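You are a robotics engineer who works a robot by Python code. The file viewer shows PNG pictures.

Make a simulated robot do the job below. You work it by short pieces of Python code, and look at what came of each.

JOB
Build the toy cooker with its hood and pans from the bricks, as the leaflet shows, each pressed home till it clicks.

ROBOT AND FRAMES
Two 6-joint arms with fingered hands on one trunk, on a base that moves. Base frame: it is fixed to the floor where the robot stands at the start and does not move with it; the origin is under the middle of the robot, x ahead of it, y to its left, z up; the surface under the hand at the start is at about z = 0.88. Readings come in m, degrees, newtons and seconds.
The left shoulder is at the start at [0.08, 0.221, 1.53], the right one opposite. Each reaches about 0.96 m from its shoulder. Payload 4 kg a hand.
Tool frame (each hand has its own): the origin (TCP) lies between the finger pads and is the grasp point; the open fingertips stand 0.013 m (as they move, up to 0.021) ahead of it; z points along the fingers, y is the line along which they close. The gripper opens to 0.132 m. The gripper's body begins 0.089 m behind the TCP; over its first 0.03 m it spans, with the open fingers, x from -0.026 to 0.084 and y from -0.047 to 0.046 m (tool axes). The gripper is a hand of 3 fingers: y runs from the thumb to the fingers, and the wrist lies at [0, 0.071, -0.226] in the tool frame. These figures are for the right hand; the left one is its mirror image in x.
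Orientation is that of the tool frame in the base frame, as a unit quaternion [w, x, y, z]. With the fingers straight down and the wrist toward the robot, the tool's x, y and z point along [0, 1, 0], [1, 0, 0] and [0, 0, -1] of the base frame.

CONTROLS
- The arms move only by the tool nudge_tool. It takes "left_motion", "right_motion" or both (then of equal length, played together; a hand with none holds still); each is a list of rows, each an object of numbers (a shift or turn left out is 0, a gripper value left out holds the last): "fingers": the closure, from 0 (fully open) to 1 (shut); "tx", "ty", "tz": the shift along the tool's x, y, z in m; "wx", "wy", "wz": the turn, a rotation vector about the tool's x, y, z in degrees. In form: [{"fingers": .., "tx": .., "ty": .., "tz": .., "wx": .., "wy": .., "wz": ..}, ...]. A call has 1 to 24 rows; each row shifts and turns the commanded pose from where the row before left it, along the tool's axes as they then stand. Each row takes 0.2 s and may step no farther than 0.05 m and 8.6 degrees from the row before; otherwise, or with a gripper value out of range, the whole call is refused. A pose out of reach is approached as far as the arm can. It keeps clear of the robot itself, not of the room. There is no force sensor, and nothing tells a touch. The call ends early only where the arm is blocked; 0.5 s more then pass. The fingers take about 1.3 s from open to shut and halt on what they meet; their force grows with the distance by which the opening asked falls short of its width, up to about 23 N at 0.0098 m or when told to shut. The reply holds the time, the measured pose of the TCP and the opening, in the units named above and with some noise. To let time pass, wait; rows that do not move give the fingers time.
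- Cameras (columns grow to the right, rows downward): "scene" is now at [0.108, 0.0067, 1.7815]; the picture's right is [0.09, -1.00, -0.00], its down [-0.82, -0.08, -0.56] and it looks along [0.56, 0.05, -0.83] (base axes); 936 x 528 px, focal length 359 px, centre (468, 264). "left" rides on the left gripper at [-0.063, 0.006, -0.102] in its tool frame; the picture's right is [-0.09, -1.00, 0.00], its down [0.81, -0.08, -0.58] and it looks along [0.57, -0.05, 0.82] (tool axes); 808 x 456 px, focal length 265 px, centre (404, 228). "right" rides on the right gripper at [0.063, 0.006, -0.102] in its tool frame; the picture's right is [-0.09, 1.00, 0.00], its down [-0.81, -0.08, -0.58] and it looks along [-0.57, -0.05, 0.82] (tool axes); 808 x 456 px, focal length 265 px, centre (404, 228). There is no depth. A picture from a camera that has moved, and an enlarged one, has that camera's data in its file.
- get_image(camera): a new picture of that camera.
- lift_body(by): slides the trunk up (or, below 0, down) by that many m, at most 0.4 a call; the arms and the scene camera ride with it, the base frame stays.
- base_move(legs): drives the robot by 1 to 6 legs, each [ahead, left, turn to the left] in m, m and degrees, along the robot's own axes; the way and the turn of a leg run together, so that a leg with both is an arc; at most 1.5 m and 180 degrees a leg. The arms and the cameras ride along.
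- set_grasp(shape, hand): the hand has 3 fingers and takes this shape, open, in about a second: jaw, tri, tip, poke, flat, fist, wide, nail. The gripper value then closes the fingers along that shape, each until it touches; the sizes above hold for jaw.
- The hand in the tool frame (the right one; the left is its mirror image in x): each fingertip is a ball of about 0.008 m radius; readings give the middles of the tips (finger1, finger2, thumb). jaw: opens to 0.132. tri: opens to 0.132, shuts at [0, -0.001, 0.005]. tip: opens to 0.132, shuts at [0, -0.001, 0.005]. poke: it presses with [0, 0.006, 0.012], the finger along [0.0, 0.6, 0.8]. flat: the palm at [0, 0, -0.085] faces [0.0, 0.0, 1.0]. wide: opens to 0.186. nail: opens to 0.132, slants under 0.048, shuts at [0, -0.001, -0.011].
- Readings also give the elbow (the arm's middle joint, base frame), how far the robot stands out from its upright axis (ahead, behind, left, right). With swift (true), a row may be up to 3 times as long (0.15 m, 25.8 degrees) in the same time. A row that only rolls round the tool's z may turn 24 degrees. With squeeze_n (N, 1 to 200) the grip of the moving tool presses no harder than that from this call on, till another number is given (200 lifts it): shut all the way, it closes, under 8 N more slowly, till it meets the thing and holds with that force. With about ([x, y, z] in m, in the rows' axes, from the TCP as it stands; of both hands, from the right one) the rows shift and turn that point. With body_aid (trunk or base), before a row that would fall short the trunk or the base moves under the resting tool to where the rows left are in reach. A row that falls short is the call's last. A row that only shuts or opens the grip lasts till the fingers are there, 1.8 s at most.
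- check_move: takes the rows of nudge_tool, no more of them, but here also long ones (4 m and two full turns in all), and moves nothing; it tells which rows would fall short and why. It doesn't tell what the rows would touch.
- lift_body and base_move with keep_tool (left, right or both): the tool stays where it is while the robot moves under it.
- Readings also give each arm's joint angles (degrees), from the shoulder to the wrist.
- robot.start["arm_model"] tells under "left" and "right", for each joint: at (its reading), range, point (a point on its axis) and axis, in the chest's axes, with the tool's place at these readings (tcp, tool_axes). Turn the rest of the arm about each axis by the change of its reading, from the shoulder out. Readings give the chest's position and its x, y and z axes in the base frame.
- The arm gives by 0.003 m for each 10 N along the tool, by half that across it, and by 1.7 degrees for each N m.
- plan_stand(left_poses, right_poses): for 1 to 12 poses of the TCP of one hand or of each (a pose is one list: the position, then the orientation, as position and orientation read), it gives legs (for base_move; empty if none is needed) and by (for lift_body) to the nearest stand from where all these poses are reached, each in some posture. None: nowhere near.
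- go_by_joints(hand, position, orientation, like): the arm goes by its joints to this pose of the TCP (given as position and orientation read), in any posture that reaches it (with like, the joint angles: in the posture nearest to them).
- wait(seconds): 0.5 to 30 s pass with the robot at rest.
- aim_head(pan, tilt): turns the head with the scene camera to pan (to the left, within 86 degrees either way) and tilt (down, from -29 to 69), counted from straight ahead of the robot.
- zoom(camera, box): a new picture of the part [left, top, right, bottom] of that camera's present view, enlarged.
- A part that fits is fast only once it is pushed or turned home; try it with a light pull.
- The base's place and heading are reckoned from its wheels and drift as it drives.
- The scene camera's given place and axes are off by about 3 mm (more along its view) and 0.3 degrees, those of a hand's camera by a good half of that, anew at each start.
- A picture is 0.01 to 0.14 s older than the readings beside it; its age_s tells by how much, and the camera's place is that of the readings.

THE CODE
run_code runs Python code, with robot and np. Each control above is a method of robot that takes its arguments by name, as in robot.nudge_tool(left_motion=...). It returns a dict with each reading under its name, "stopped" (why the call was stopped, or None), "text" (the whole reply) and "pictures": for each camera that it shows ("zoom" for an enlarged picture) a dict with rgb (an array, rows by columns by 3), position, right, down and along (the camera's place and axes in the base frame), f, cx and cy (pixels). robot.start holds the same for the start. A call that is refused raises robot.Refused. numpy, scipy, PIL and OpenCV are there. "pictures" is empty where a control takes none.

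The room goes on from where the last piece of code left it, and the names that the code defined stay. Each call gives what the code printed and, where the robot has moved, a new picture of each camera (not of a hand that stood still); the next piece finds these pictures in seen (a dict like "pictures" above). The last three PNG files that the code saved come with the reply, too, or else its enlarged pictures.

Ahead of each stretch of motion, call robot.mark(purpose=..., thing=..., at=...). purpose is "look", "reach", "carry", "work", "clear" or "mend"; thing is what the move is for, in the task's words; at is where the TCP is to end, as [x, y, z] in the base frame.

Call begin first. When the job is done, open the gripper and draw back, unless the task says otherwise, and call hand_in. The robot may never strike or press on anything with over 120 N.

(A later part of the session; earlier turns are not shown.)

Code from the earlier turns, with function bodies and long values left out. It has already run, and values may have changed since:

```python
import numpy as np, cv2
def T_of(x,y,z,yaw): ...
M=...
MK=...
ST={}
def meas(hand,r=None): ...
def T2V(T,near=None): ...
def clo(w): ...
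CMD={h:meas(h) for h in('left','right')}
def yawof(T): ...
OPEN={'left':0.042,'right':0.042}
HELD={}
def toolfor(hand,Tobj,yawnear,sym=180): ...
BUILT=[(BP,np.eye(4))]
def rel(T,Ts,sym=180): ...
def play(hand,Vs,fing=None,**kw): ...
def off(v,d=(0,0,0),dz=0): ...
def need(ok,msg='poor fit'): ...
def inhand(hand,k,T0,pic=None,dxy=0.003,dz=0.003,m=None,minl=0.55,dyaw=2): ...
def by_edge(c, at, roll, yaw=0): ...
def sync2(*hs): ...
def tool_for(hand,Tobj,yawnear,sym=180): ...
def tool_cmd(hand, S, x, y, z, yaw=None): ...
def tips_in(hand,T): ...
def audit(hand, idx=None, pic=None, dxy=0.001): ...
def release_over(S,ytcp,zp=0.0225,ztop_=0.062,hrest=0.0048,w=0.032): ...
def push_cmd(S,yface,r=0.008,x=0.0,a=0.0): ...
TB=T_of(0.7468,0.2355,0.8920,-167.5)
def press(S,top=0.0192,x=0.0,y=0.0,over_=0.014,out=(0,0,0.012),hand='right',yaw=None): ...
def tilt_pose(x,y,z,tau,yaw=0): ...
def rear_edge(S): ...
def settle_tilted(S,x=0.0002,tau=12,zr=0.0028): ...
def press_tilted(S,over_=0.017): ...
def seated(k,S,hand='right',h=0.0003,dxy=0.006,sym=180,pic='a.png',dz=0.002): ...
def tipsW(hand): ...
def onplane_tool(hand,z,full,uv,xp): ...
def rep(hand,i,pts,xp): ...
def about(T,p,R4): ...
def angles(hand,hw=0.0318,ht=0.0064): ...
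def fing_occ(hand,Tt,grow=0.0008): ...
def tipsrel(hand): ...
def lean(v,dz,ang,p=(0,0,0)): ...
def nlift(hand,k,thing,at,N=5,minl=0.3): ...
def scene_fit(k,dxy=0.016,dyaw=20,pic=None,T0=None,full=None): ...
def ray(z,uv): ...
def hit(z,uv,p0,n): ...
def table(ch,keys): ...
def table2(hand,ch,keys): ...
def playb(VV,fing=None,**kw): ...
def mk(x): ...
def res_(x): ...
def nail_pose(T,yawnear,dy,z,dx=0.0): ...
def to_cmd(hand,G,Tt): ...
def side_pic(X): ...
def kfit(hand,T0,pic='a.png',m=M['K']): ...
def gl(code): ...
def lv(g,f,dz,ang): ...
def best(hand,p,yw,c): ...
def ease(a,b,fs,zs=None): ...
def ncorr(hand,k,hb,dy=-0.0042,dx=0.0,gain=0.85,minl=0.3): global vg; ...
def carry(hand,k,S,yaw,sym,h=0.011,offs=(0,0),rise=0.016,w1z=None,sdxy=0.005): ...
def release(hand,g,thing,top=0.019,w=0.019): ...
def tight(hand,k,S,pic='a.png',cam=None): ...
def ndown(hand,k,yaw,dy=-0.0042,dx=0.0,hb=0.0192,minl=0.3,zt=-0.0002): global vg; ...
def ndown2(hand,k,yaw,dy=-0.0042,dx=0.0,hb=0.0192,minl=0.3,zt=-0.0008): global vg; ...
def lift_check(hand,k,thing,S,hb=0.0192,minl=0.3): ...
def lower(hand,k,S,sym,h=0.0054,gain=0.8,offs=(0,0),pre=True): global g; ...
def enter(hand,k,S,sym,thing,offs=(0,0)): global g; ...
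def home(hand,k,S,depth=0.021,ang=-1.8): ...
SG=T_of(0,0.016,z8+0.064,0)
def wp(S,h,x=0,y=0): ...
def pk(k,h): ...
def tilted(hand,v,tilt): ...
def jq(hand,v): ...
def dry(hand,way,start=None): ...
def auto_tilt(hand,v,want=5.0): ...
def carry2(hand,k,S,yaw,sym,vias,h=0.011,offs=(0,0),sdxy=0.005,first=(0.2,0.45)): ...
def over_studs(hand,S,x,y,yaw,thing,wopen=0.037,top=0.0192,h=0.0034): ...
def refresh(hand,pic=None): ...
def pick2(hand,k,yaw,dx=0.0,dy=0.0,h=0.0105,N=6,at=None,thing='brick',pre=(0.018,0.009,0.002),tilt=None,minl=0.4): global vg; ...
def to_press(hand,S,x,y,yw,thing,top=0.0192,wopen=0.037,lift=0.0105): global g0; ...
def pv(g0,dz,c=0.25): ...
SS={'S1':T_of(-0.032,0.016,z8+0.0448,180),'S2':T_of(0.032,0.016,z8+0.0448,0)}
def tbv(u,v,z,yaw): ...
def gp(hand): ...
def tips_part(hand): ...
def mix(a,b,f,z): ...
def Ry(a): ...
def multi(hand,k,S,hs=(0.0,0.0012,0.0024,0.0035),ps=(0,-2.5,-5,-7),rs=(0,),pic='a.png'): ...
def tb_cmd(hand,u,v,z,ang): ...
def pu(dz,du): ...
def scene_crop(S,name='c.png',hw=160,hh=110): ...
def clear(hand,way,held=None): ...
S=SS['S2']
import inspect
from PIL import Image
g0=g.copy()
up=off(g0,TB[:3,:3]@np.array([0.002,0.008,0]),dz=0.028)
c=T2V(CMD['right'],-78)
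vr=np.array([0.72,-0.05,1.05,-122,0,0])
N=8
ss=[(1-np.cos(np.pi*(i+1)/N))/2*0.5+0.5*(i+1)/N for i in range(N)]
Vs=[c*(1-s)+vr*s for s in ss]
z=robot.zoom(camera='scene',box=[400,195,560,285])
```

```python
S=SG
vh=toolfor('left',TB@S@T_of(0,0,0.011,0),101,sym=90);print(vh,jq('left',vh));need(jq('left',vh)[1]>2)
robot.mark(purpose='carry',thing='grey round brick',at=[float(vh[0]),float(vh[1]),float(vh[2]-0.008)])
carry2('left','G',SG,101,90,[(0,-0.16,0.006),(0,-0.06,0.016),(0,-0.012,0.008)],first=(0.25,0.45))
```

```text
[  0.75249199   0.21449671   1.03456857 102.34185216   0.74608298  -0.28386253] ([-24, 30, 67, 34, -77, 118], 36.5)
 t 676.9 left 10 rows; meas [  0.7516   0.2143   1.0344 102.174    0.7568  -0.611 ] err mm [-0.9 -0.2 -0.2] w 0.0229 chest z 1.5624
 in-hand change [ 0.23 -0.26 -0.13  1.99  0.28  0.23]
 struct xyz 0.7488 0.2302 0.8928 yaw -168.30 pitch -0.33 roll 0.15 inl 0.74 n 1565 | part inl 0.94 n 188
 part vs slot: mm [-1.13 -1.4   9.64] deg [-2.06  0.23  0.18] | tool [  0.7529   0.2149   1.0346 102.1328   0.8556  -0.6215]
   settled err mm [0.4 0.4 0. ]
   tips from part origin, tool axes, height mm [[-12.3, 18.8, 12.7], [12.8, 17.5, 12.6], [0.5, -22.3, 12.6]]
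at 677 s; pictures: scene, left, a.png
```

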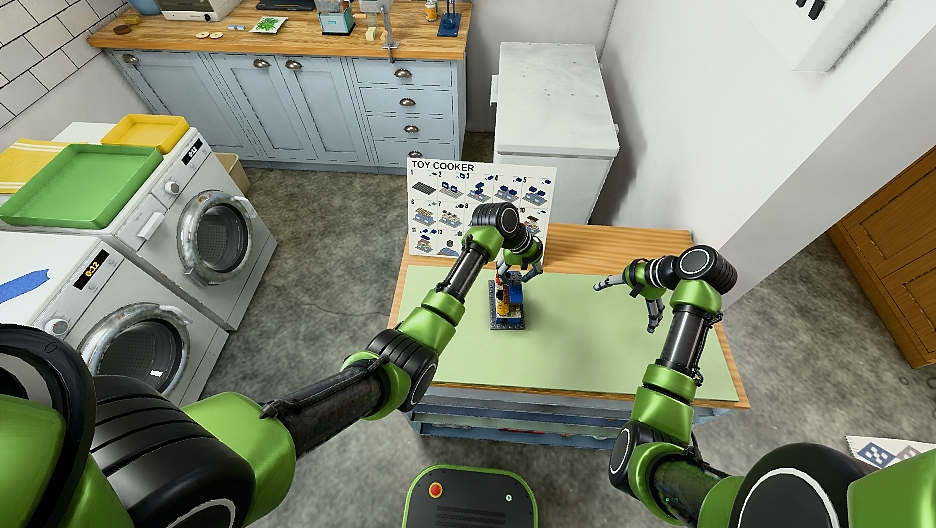

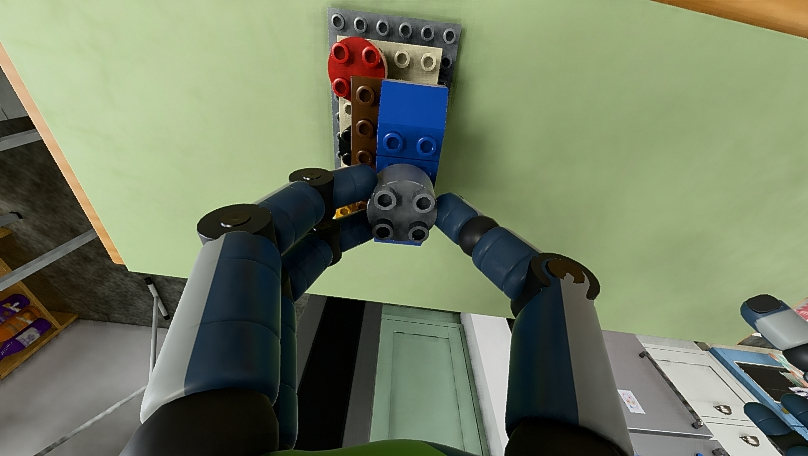

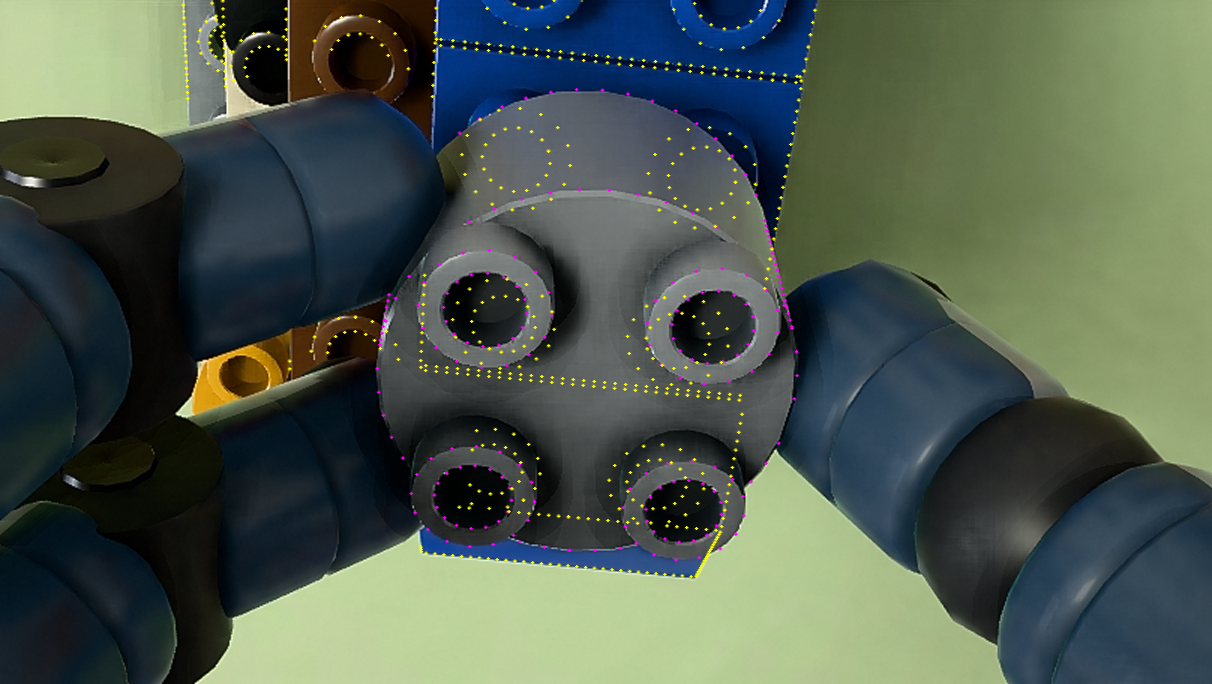

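```python
lower('left','G',SG,90,h=0.0062,gain=0.75,pre=False)
```

```text
t 677.6 err mm [-0.6  1.4 -0.9] w 0.0218 None
 in-hand change [-0.14  0.32 -0.23 -1.    0.77  0.02]
 struct xyz 0.7470 0.2304 0.8936 yaw -168.20 pitch -0.43 roll 0.26 inl 0.77 n 1584 | part inl 0.94 n 188
 part vs slot: mm [-0.57 -1.08  5.69] deg [ 0.78 -1.12  0.21] | tool [  0.7511   0.2153   1.0317 102.2559  -1.1867  -0.361 ]
   settled err mm [-0.7  1.3  0.5]
   tips from part origin, tool axes, height mm [[-11.7, 19.3, 11.4], [12.7, 17.1, 12.8], [0.4, -22.7, 12.8]]
at 678 s; pictures: scene, left, a.png
```

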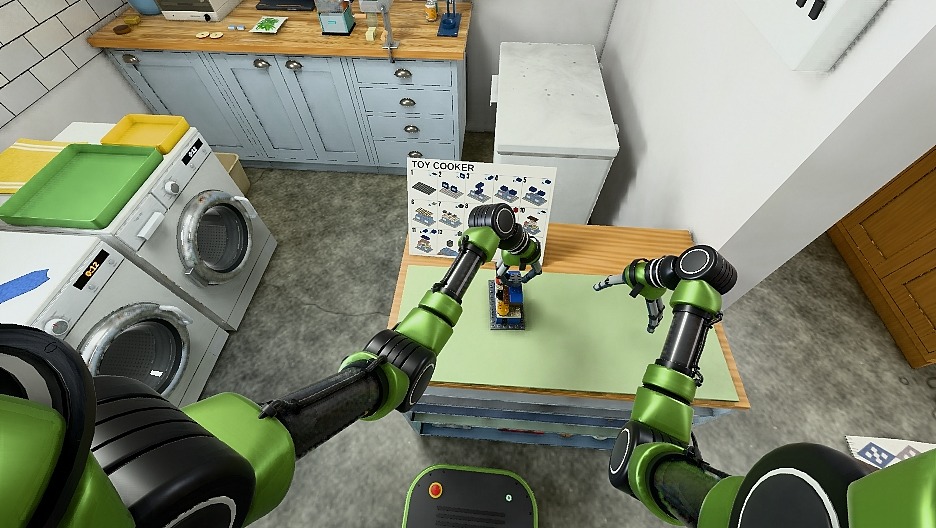

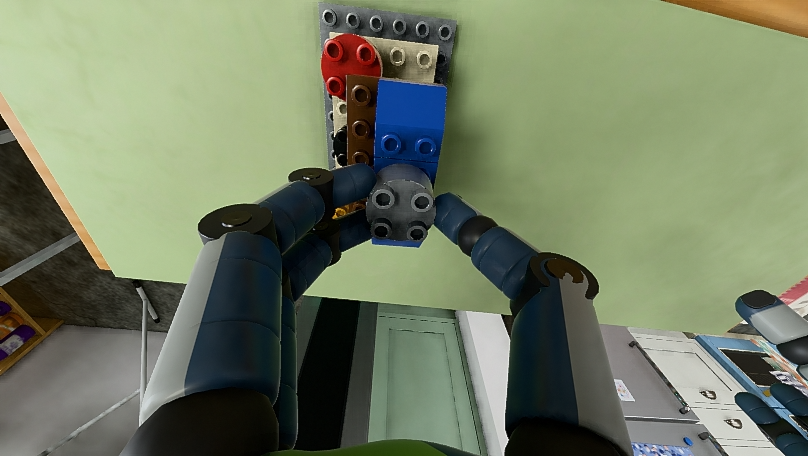

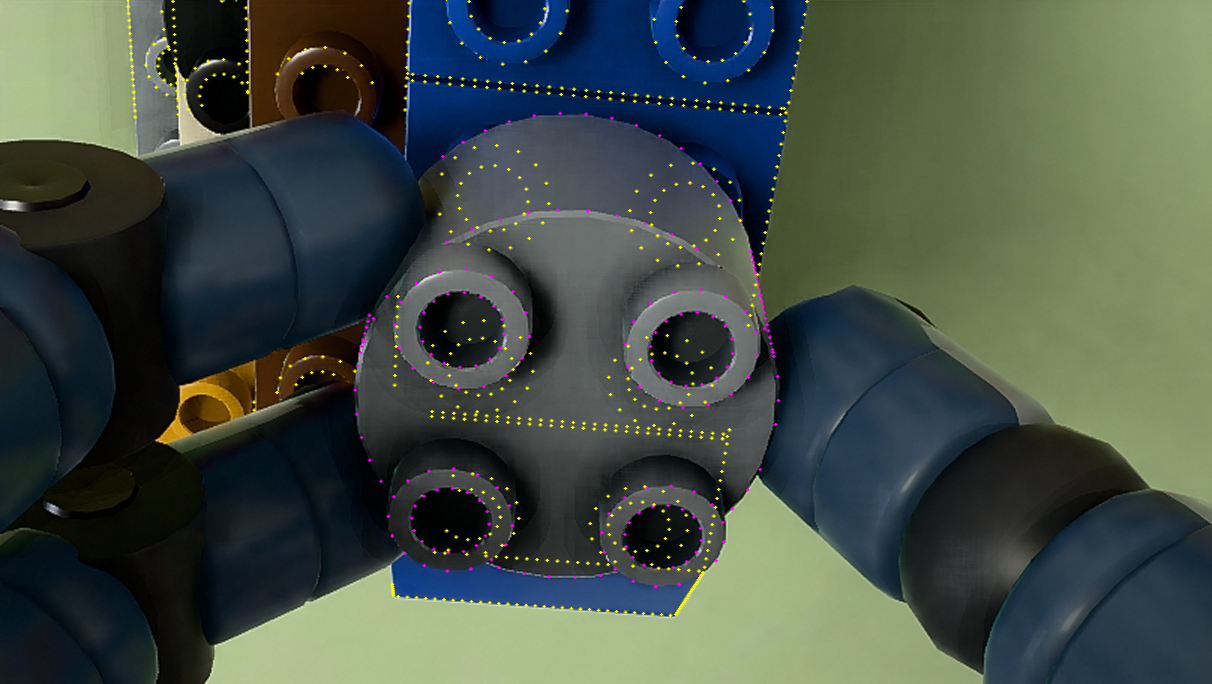

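```python
lower('left','G',SG,90,h=0.0048,gain=0.9,pre=False)
```

```text
t 678.1 err mm [-0.7 -1.2 -0.3] w 0.0218 None
 in-hand change [-0.01 -0.01 -0.03 -0.03 -0.03 -0.01]
 struct xyz 0.7487 0.2304 0.8919 yaw -168.29 pitch -0.36 roll 0.22 inl 0.73 n 1537 | part inl 0.94 n 187
 part vs slot: mm [0.57 1.2  5.15] deg [ 0.47 -0.22  0.19] | tool [  0.7517   0.2125   1.0295 102.1571  -0.6182  -1.1991]
   settled err mm [ 0.5 -0.1 -0.8]
   tips from part origin, tool axes, height mm [[-11.7, 19.3, 11.5], [12.7, 17.1, 12.9], [0.4, -22.7, 12.9]]
at 678 s; pictures: scene, a.png
```

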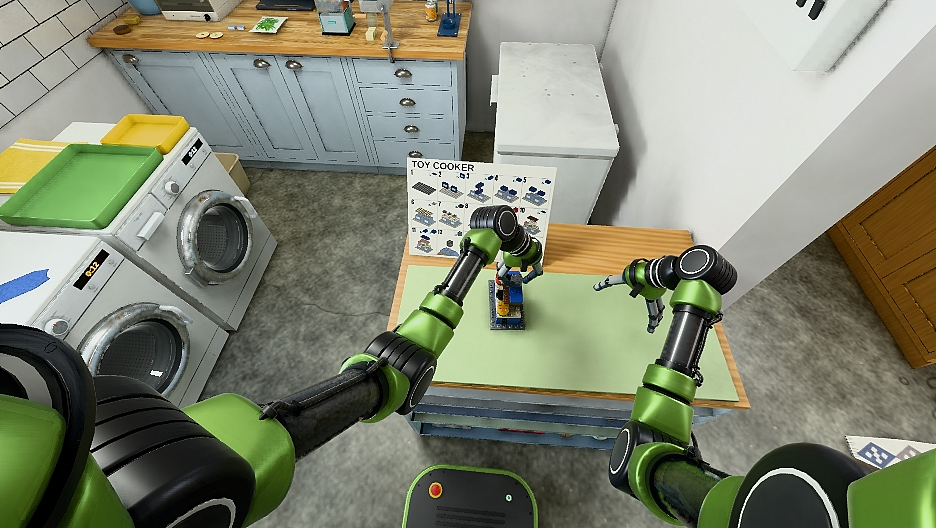

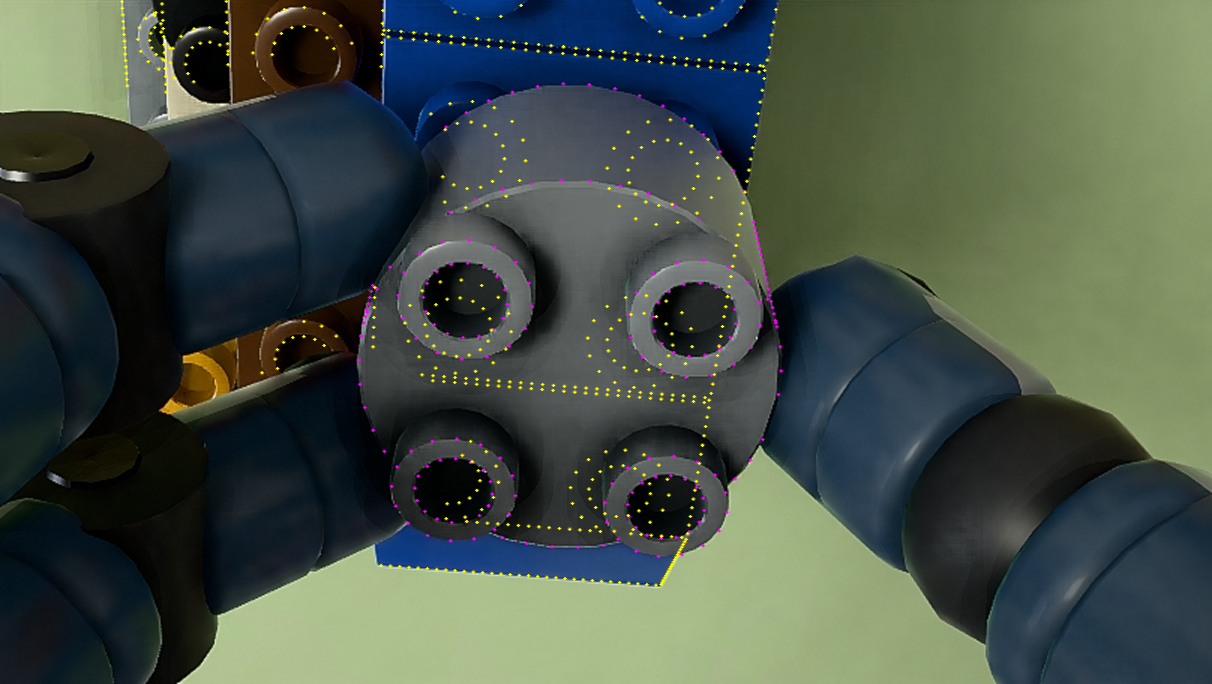

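```python
lower('left','G',SG,90,h=0.0040,gain=0.6,pre=False)
```

```text
t 678.6 err mm [-1.2 -0.9  0.1] w 0.0218 None
 in-hand change [-0.    0.02  0.04  0.03  0.04 -0.04]
 struct xyz 0.7480 0.2311 0.8931 yaw -168.32 pitch -0.39 roll 0.19 inl 0.72 n 1518 | part inl 0.94 n 188
 part vs slot: mm [-0.42  1.07  4.08] deg [-0.17  0.27 -0.31] | tool [  0.7519   0.2133   1.0296 101.6454   0.0903  -1.5606]
   settled err mm [0.6 0.1 0.5]
   tips from part origin, tool axes, height mm [[-11.7, 19.3, 11.4], [12.7, 17.1, 12.8], [0.4, -22.7, 12.8]]
at 679 s; pictures: scene, a.png
```

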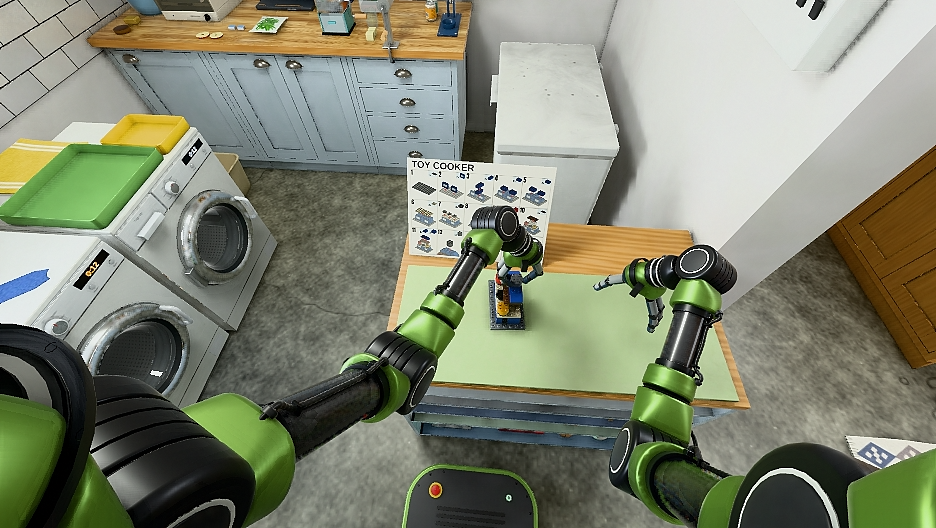

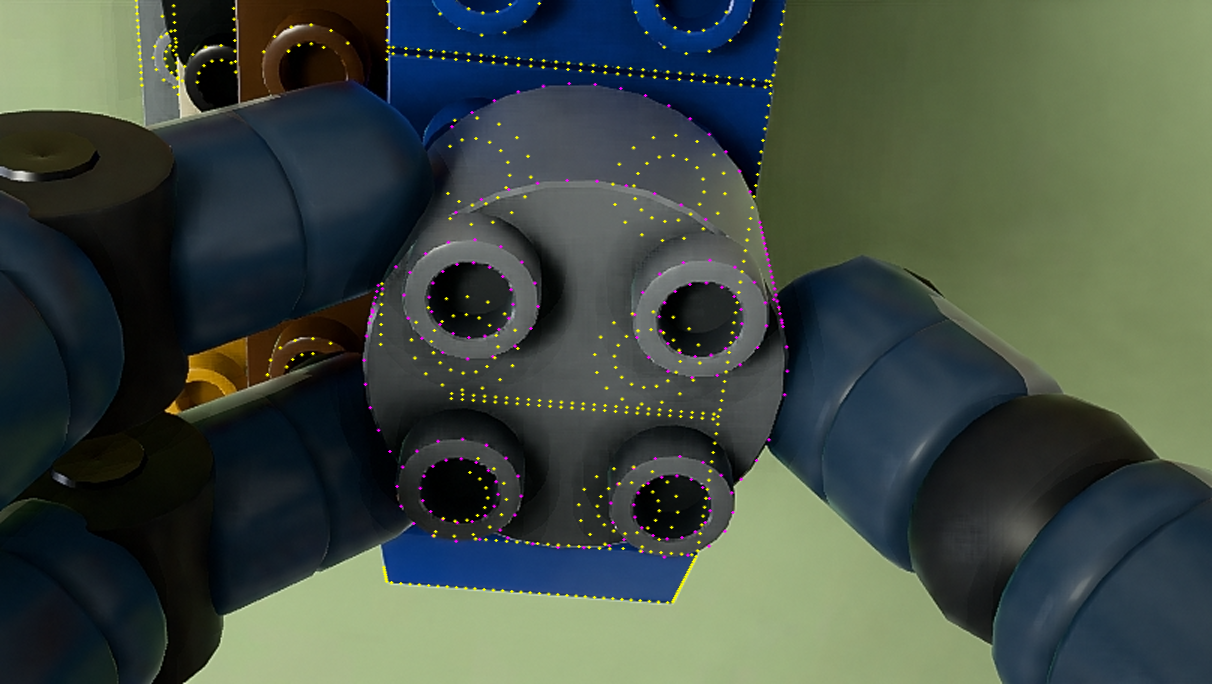

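```python
enter('left','G',SG,90,'grey round brick',offs=(-0.0001,0.0))
```

```text
t 679.3 err mm [-0.1  0.1  1.5] w 0.0215 None
 in-hand change [-0.    0.09  0.24 -0.08  0.12  0.1 ]
 struct xyz 0.7490 0.2321 0.8921 yaw -167.99 pitch -0.36 roll 0.20 inl 0.72 n 1503 | part inl 0.91 n 188
 part vs slot: mm [0.4  0.22 2.73] deg [-0.17  0.14 -0.03] | tool [  0.752    0.2148   1.0269 102.1535   0.1775  -1.5563]
   settled err mm [1.1 0.6 0.9]
   tips from part origin, tool axes, height mm [[-11.7, 19.2, 11.2], [12.7, 17.0, 12.6], [0.4, -22.8, 12.6]]
at 679 s; pictures: scene, a.png
```

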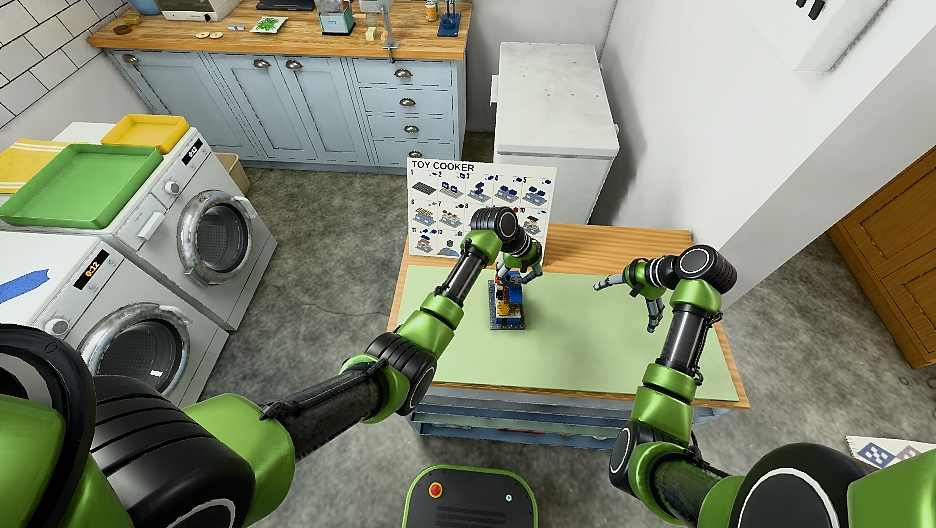

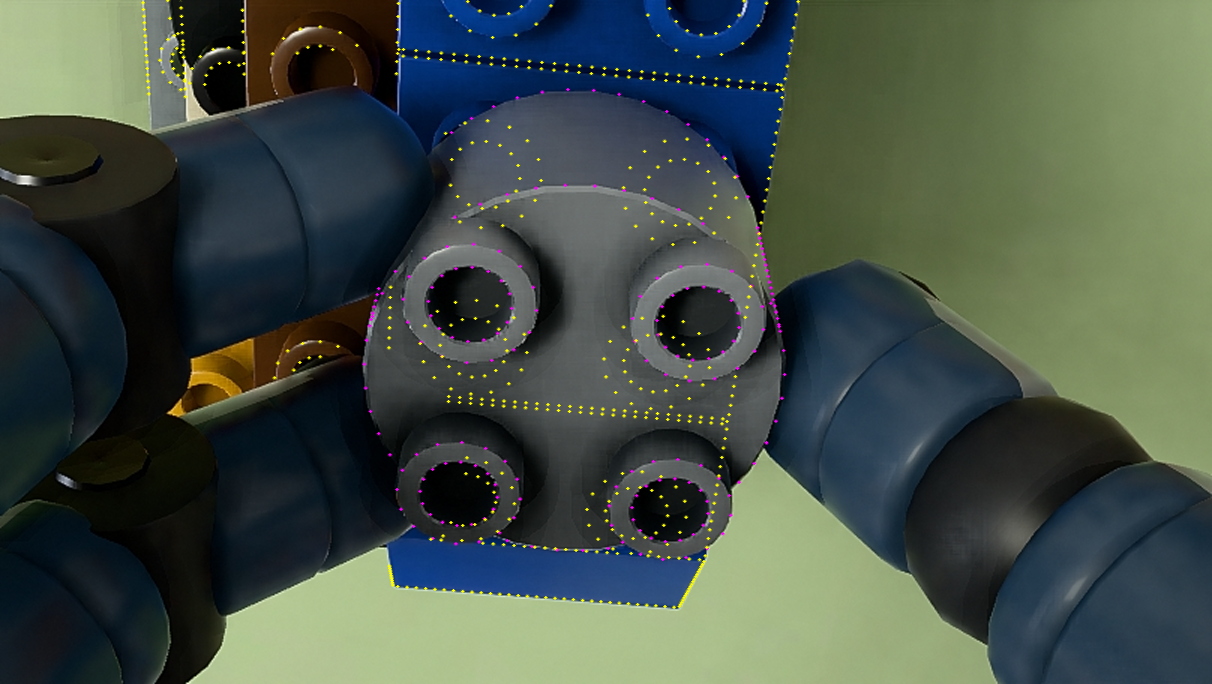

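```python
yw=yawof(TB)+270;print(yw)
to_press('left',SG,0,0.0012,yw,'grey round brick',wopen=0.037)
multi('left','G',SG,hs=(0.002,0.0035),ps=(0,),rs=(0,),pic='b.png');print(ST['left_fingertips'])
```

```text
102.00851246612496
([-23, 30, 70, 35, -80, 119], 34.6)
 t 680.6 left w 0.0363 tips [[-0.012, 0.0271, 0.0054], [0.0117, 0.0275, 0.0054], [0.0003, -0.0275, 0.0037]] pos [0.7508, 0.2136, 1.0261] None
 t 682.1 err mm [-0.7 -0.9  0. ] w 0.0096 None
 struct xyz 0.7477 0.2317 0.8926 yaw -168.03 pitch -0.33 roll 0.19 inl 0.68 n 1430
   settled err mm [-0.5 -0.   0.3]
 t 682.1 w 0.0096 tips in TB frame [[-11.5, 5.7, 154.5], [12.0, 5.2, 154.4], [-0.3, 31.0, 156.1]]
   [ 0.38  0.2   2.8  -0.03  0.26 -0.08] inl 0.90 n 101
   [ 0.38  0.2   2.79 -0.04  0.26 -0.09] inl 0.88 n 101
[[-0.0117, 0.0116, 0.0056], [0.0118, 0.0121, 0.0055], [-0.0005, -0.0137, 0.0038]]
at 682 s; pictures: scene, left, a.png, b.png
```

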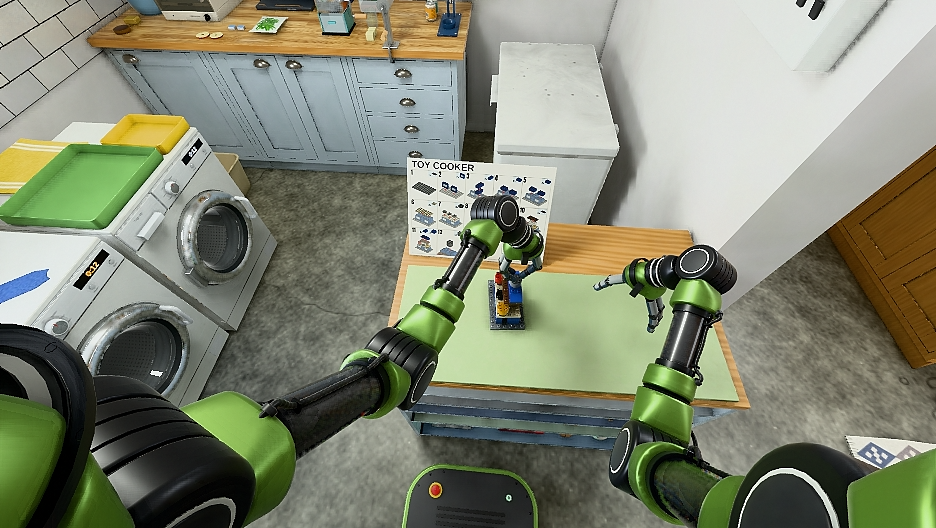

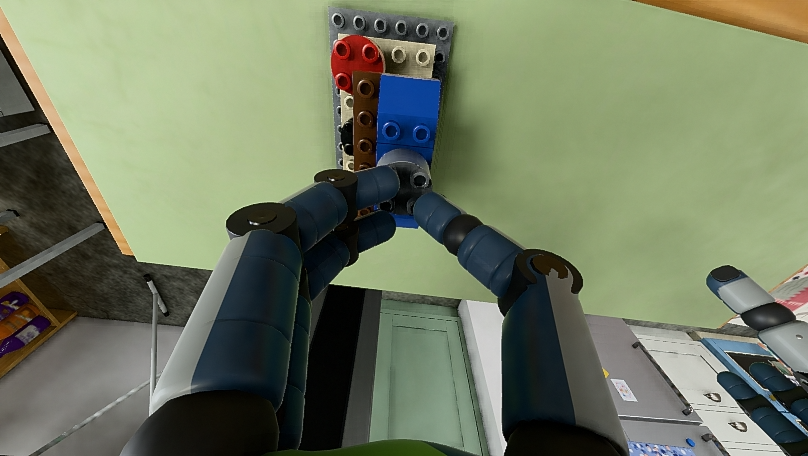

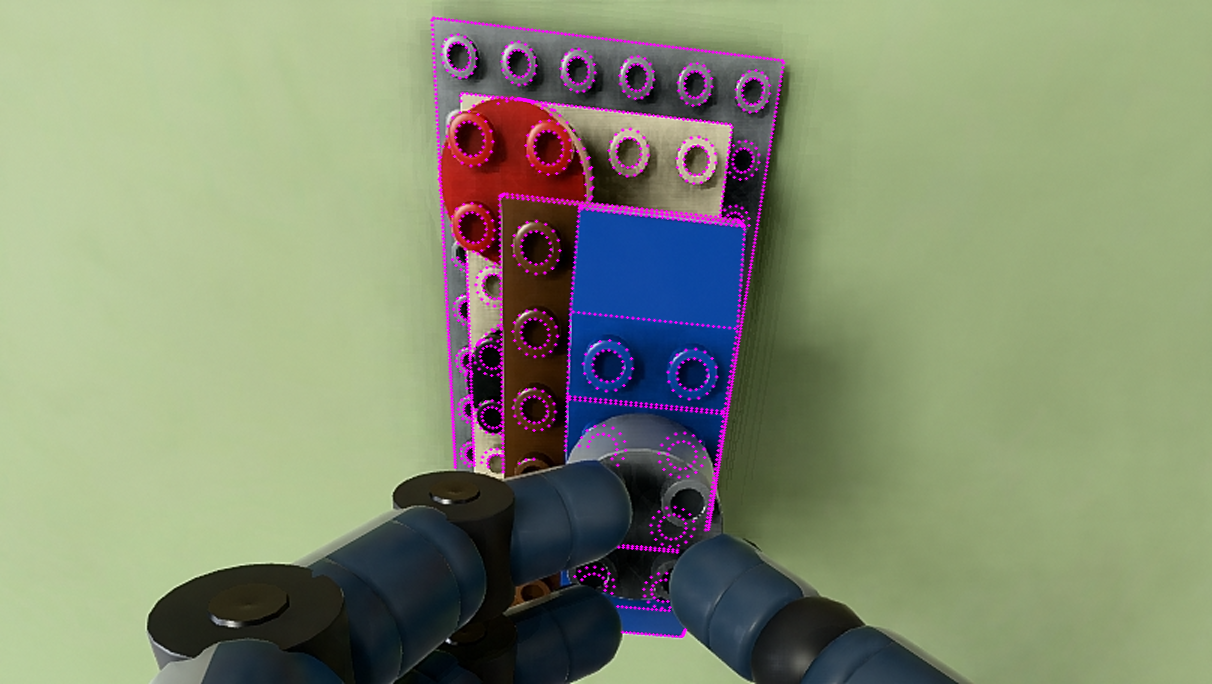

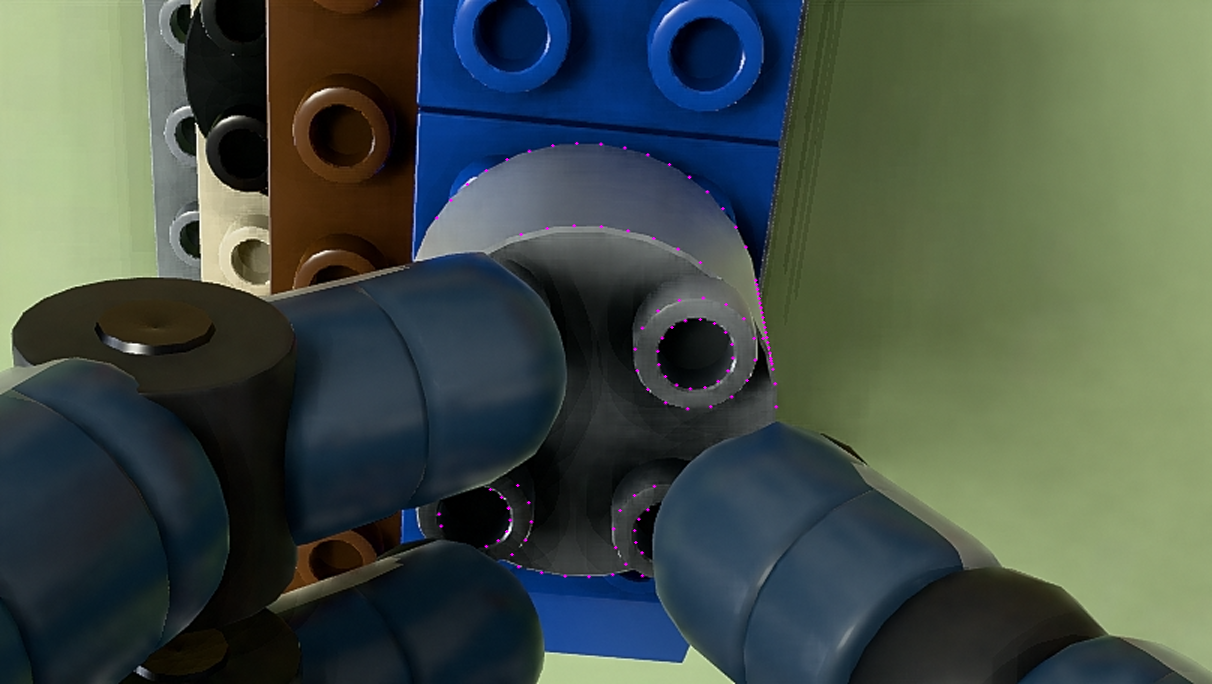

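```python
g0=tool_cmd('left',SG,0,0.0012,0.0192+0.00445+0.0125,yw)
play('left',[pv(g0,dz,0.15) for dz in (0.009,0.007,0.003,-0.003,-0.010,-0.015,-0.015)])
refresh('left',pic='a.png');print(ST['left_fingertips'])
multi('left','G',SG,hs=(0.0,0.0015,0.003),ps=(0,),rs=(-3,0,3),pic='b.png');
```

```text
t 684.3 err mm [ 1.5 -4.6 11.4] w 0.0055 None
 struct xyz 0.7484 0.2315 0.8922 yaw -167.96 pitch -0.34 roll 0.26 inl 0.69 n 1287
   settled err mm [ 2.  -5.3 10.9]
 t 684.3 w 0.0055 tips in TB frame [[-12.7, 16.3, 145.0], [11.5, 15.9, 144.5], [-0.0, 28.4, 144.5]]
[[-0.012, 0.0041, 0.0016], [0.0122, 0.0043, 0.002], [0.0006, -0.0081, 0.0021]]
   [-0.19  0.14  1.36  0.45 -0.9  -0.69] inl 0.89 n 35
   [-0.32  0.17  1.83  1.12 -1.44 -1.69] inl 0.82 n 33
   [-0.15  0.16  2.24  2.05 -5.87 -7.21] inl 0.71 n 45
   [ -0.19   0.16   2.04   1.77  -4.18 -11.93] inl 0.67 n 42
at 684 s; pictures: scene, left, a.png, b.png
```

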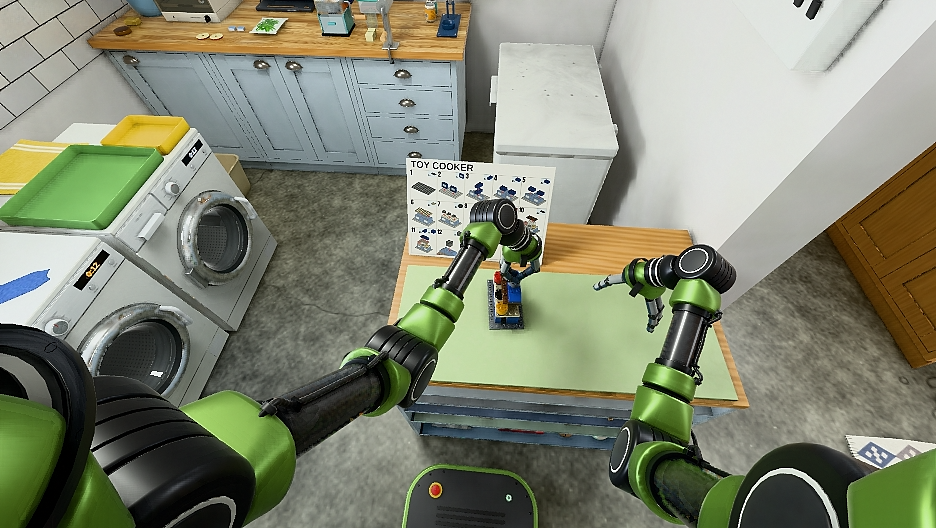

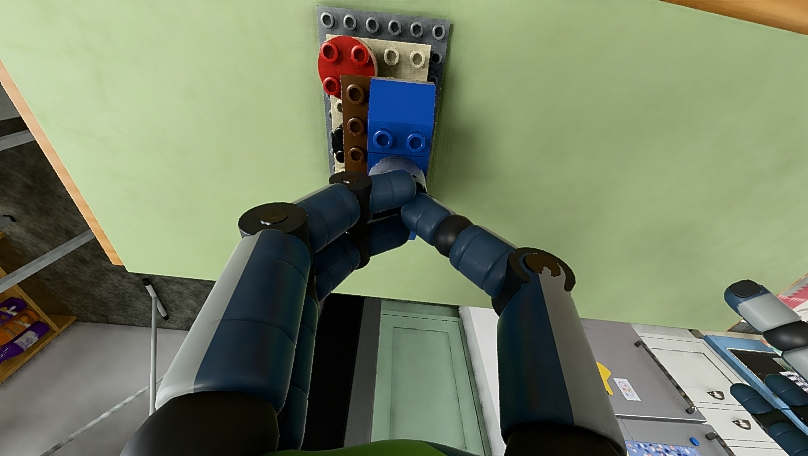

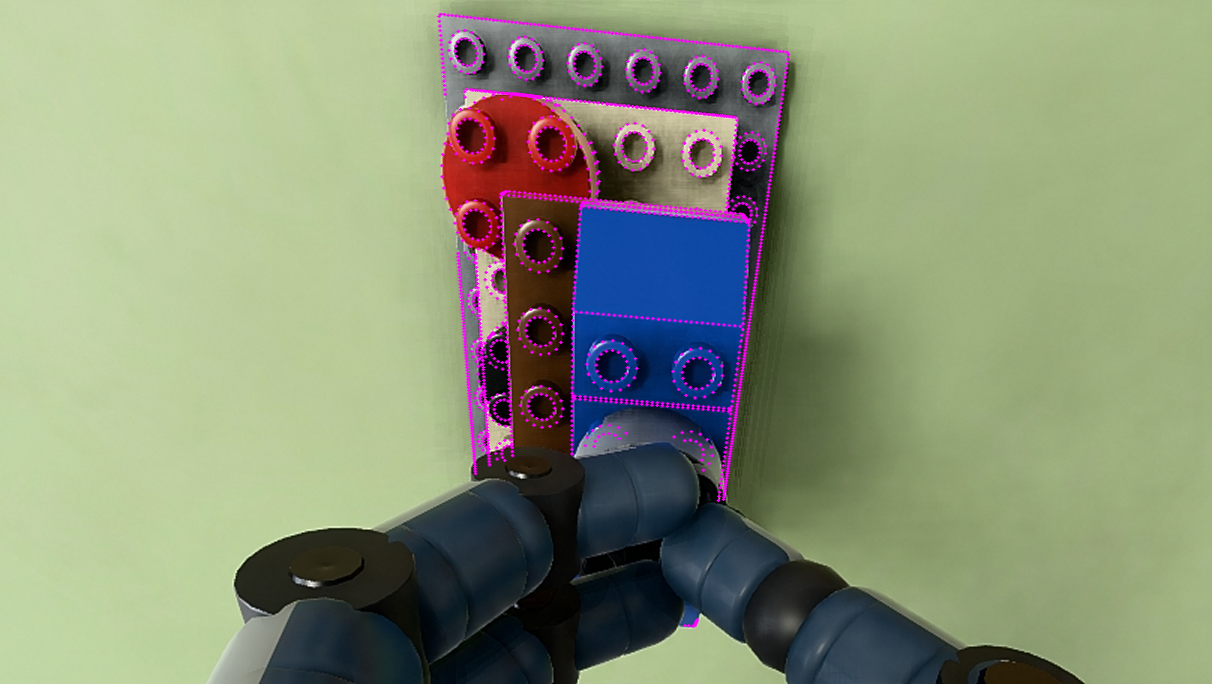

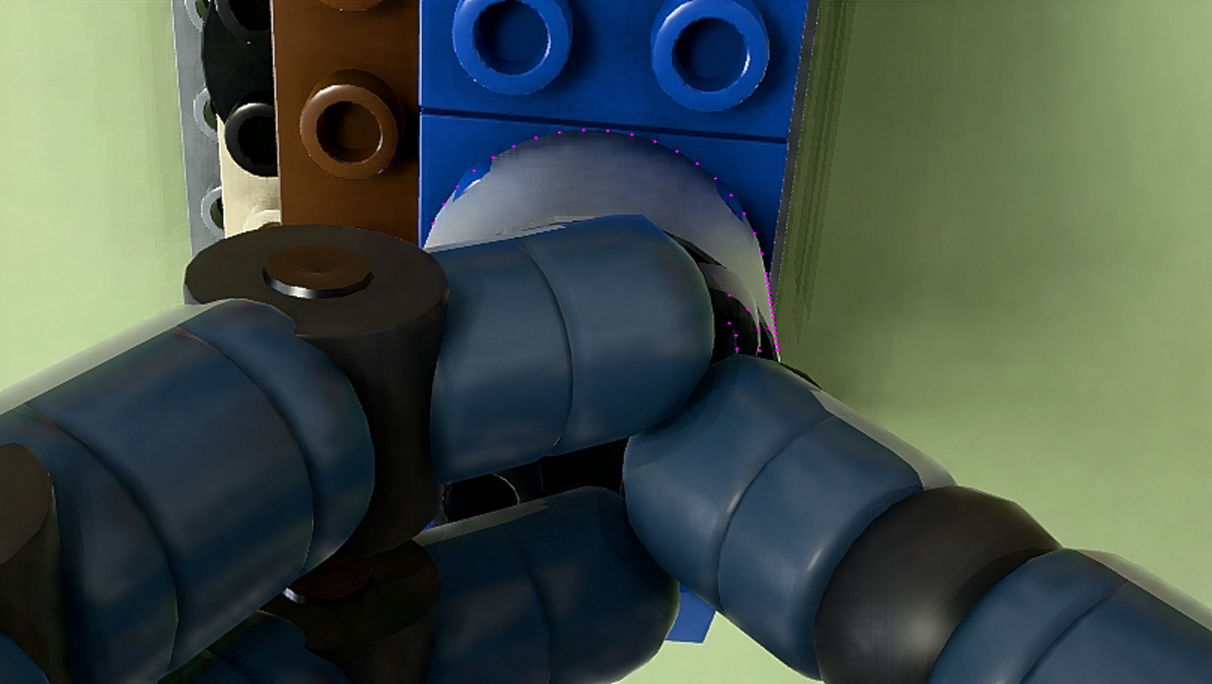

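```python
robot.mark(purpose='clear',thing='grey round brick',at=[float(g0[0]),float(g0[1]),float(g0[2]+0.018)])
play('left',[pv(g0,-0.004,0.15),off(g0,dz=0.010),off(g0,dz=0.018)],fing=[None,None,clo(0.045)]);OPEN['left']=0.045
refresh('left',pic='a.png')
multi('left','G',SG,hs=(0.0,0.0015,0.003),ps=(0,),rs=(-3,0,3),pic='b.png');
```

```text
t 685.4 err mm [-2.  -1.2  0.7] w 0.0438 None
 struct xyz 0.7464 0.2362 0.8926 yaw -166.94 pitch -0.25 roll 0.27 inl 0.25 n 1766
   settled err mm [-0.9 -0.5  1.3]
 t 685.4 w 0.0438 tips in TB frame [[-12.6, -7.6, 163.3], [10.7, -8.2, 163.1], [1.5, 53.9, 164.4]]
   [-0.15 -1.21 -0.13  0.07 -0.08 -1.38] inl 0.90 n 197
   [-0.06 -1.23 -0.21  0.04 -0.21 -1.38] inl 0.88 n 197
   [-0.1  -0.93  2.14  1.    1.43 -0.87] inl 0.39 n 198
   [ 0.05 -0.19 -0.87 -0.17  0.36  1.4 ] inl 0.38 n 197
at 685 s; pictures: scene, left, a.png, b.png
```

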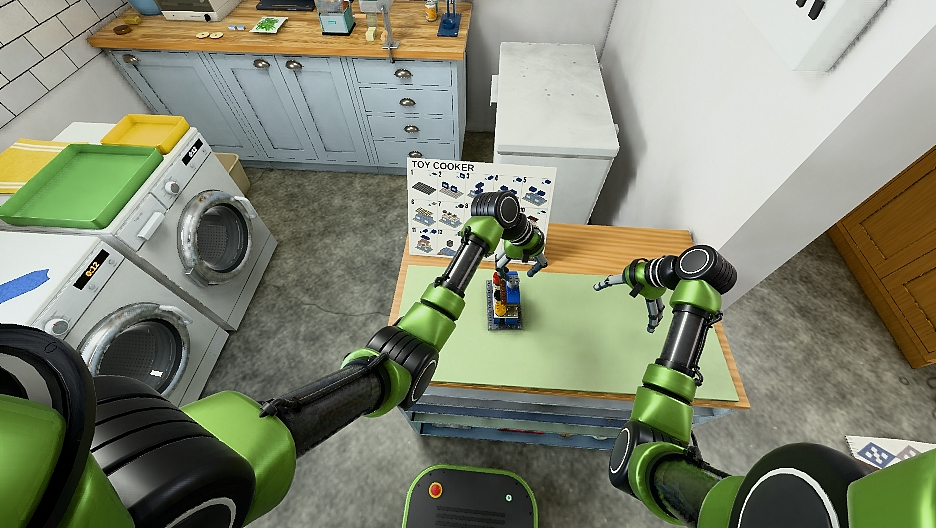

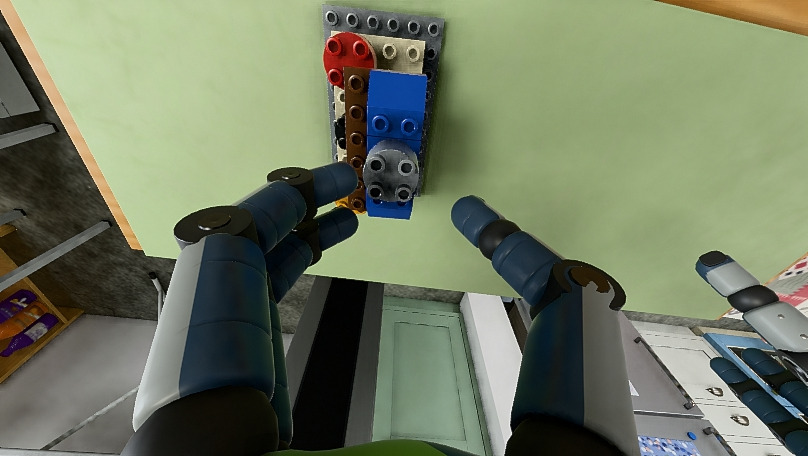

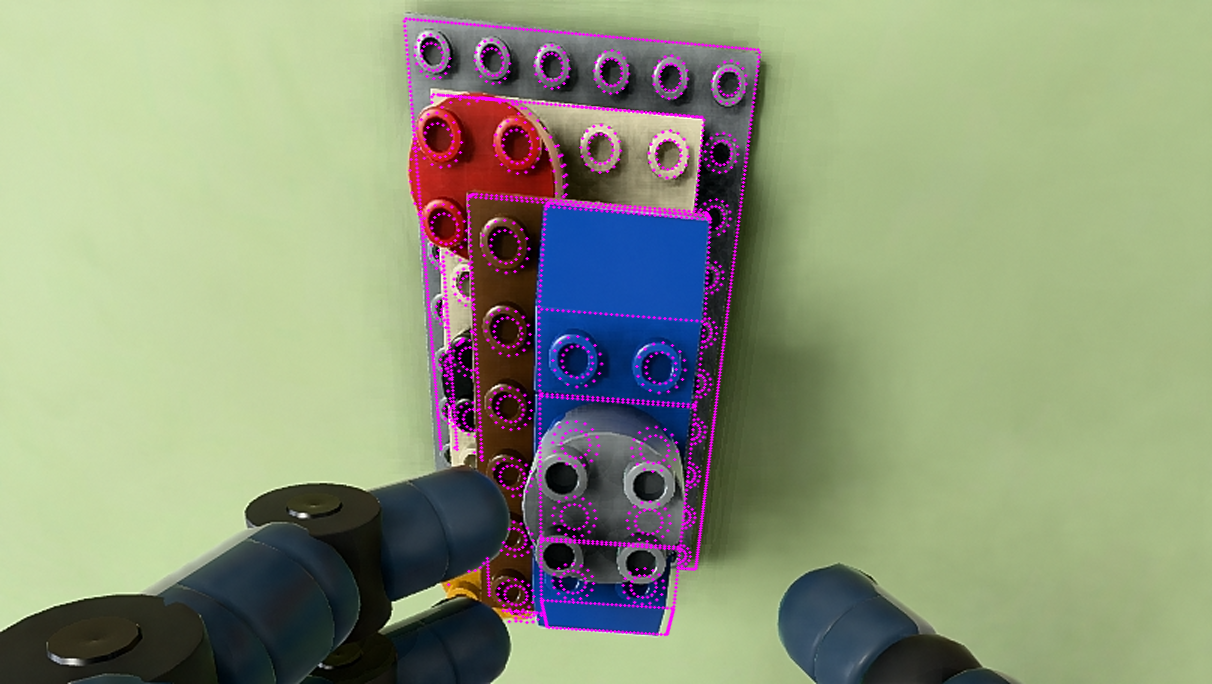

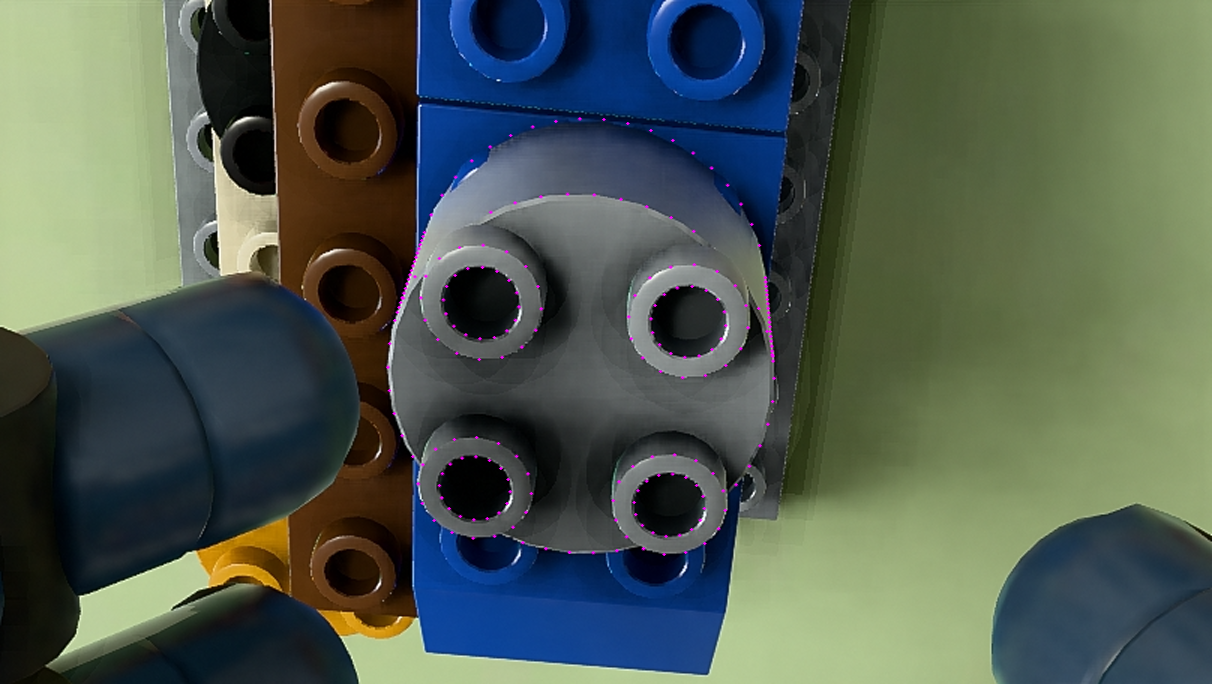

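```python
TB=TB@T_of(0,-0.0012,0,-1.3)
refresh('left');refresh('left',pic='a.png')
multi('left','G',SG,hs=(0.0,0.0015),ps=(0,),rs=(0,),pic='b.png');
for k,Sx in (('S2',SS['S2']),('S1',SS['S1'])):
    tight('left',k,Sx,pic=None)
z=robot.zoom(camera='right',box=[60,170,310,380]);Image.fromarray(z['pictures']['zoom']['rgb']).save('s.png')
```

```text
struct xyz 0.7464 0.2377 0.8926 yaw -168.17 pitch -0.32 roll 0.21 inl 0.67 n 1744
   settled err mm [-0.9 -0.5  1.3]
 t 685.4 w 0.0438 tips in TB frame [[-11.9, -6.6, 163.3], [11.4, -6.6, 163.2], [0.8, 55.2, 164.6]]
 struct xyz 0.7463 0.2377 0.8925 yaw -168.17 pitch -0.34 roll 0.19 inl 0.66 n 1723
   settled err mm [-0.9 -0.5  1.3]
 t 685.4 w 0.0438 tips in TB frame [[-11.8, -6.6, 163.4], [11.5, -6.6, 163.2], [0.9, 55.2, 164.6]]
   [ 0.04  0.1  -0.08  0.08  0.   -0.16] inl 0.91 n 197
   [-0.03  0.12 -0.    0.13  0.09 -0.14] inl 0.91 n 197
S2 [-0.1   0.04  0.47  0.1  -0.49 -0.09] inl 0.59 n 176
S1 [-0.03 -0.13  0.89 -0.14  0.56 -0.15] inl 0.85 n 164
at 685 s; pictures: a.png, b.png, s.png
```

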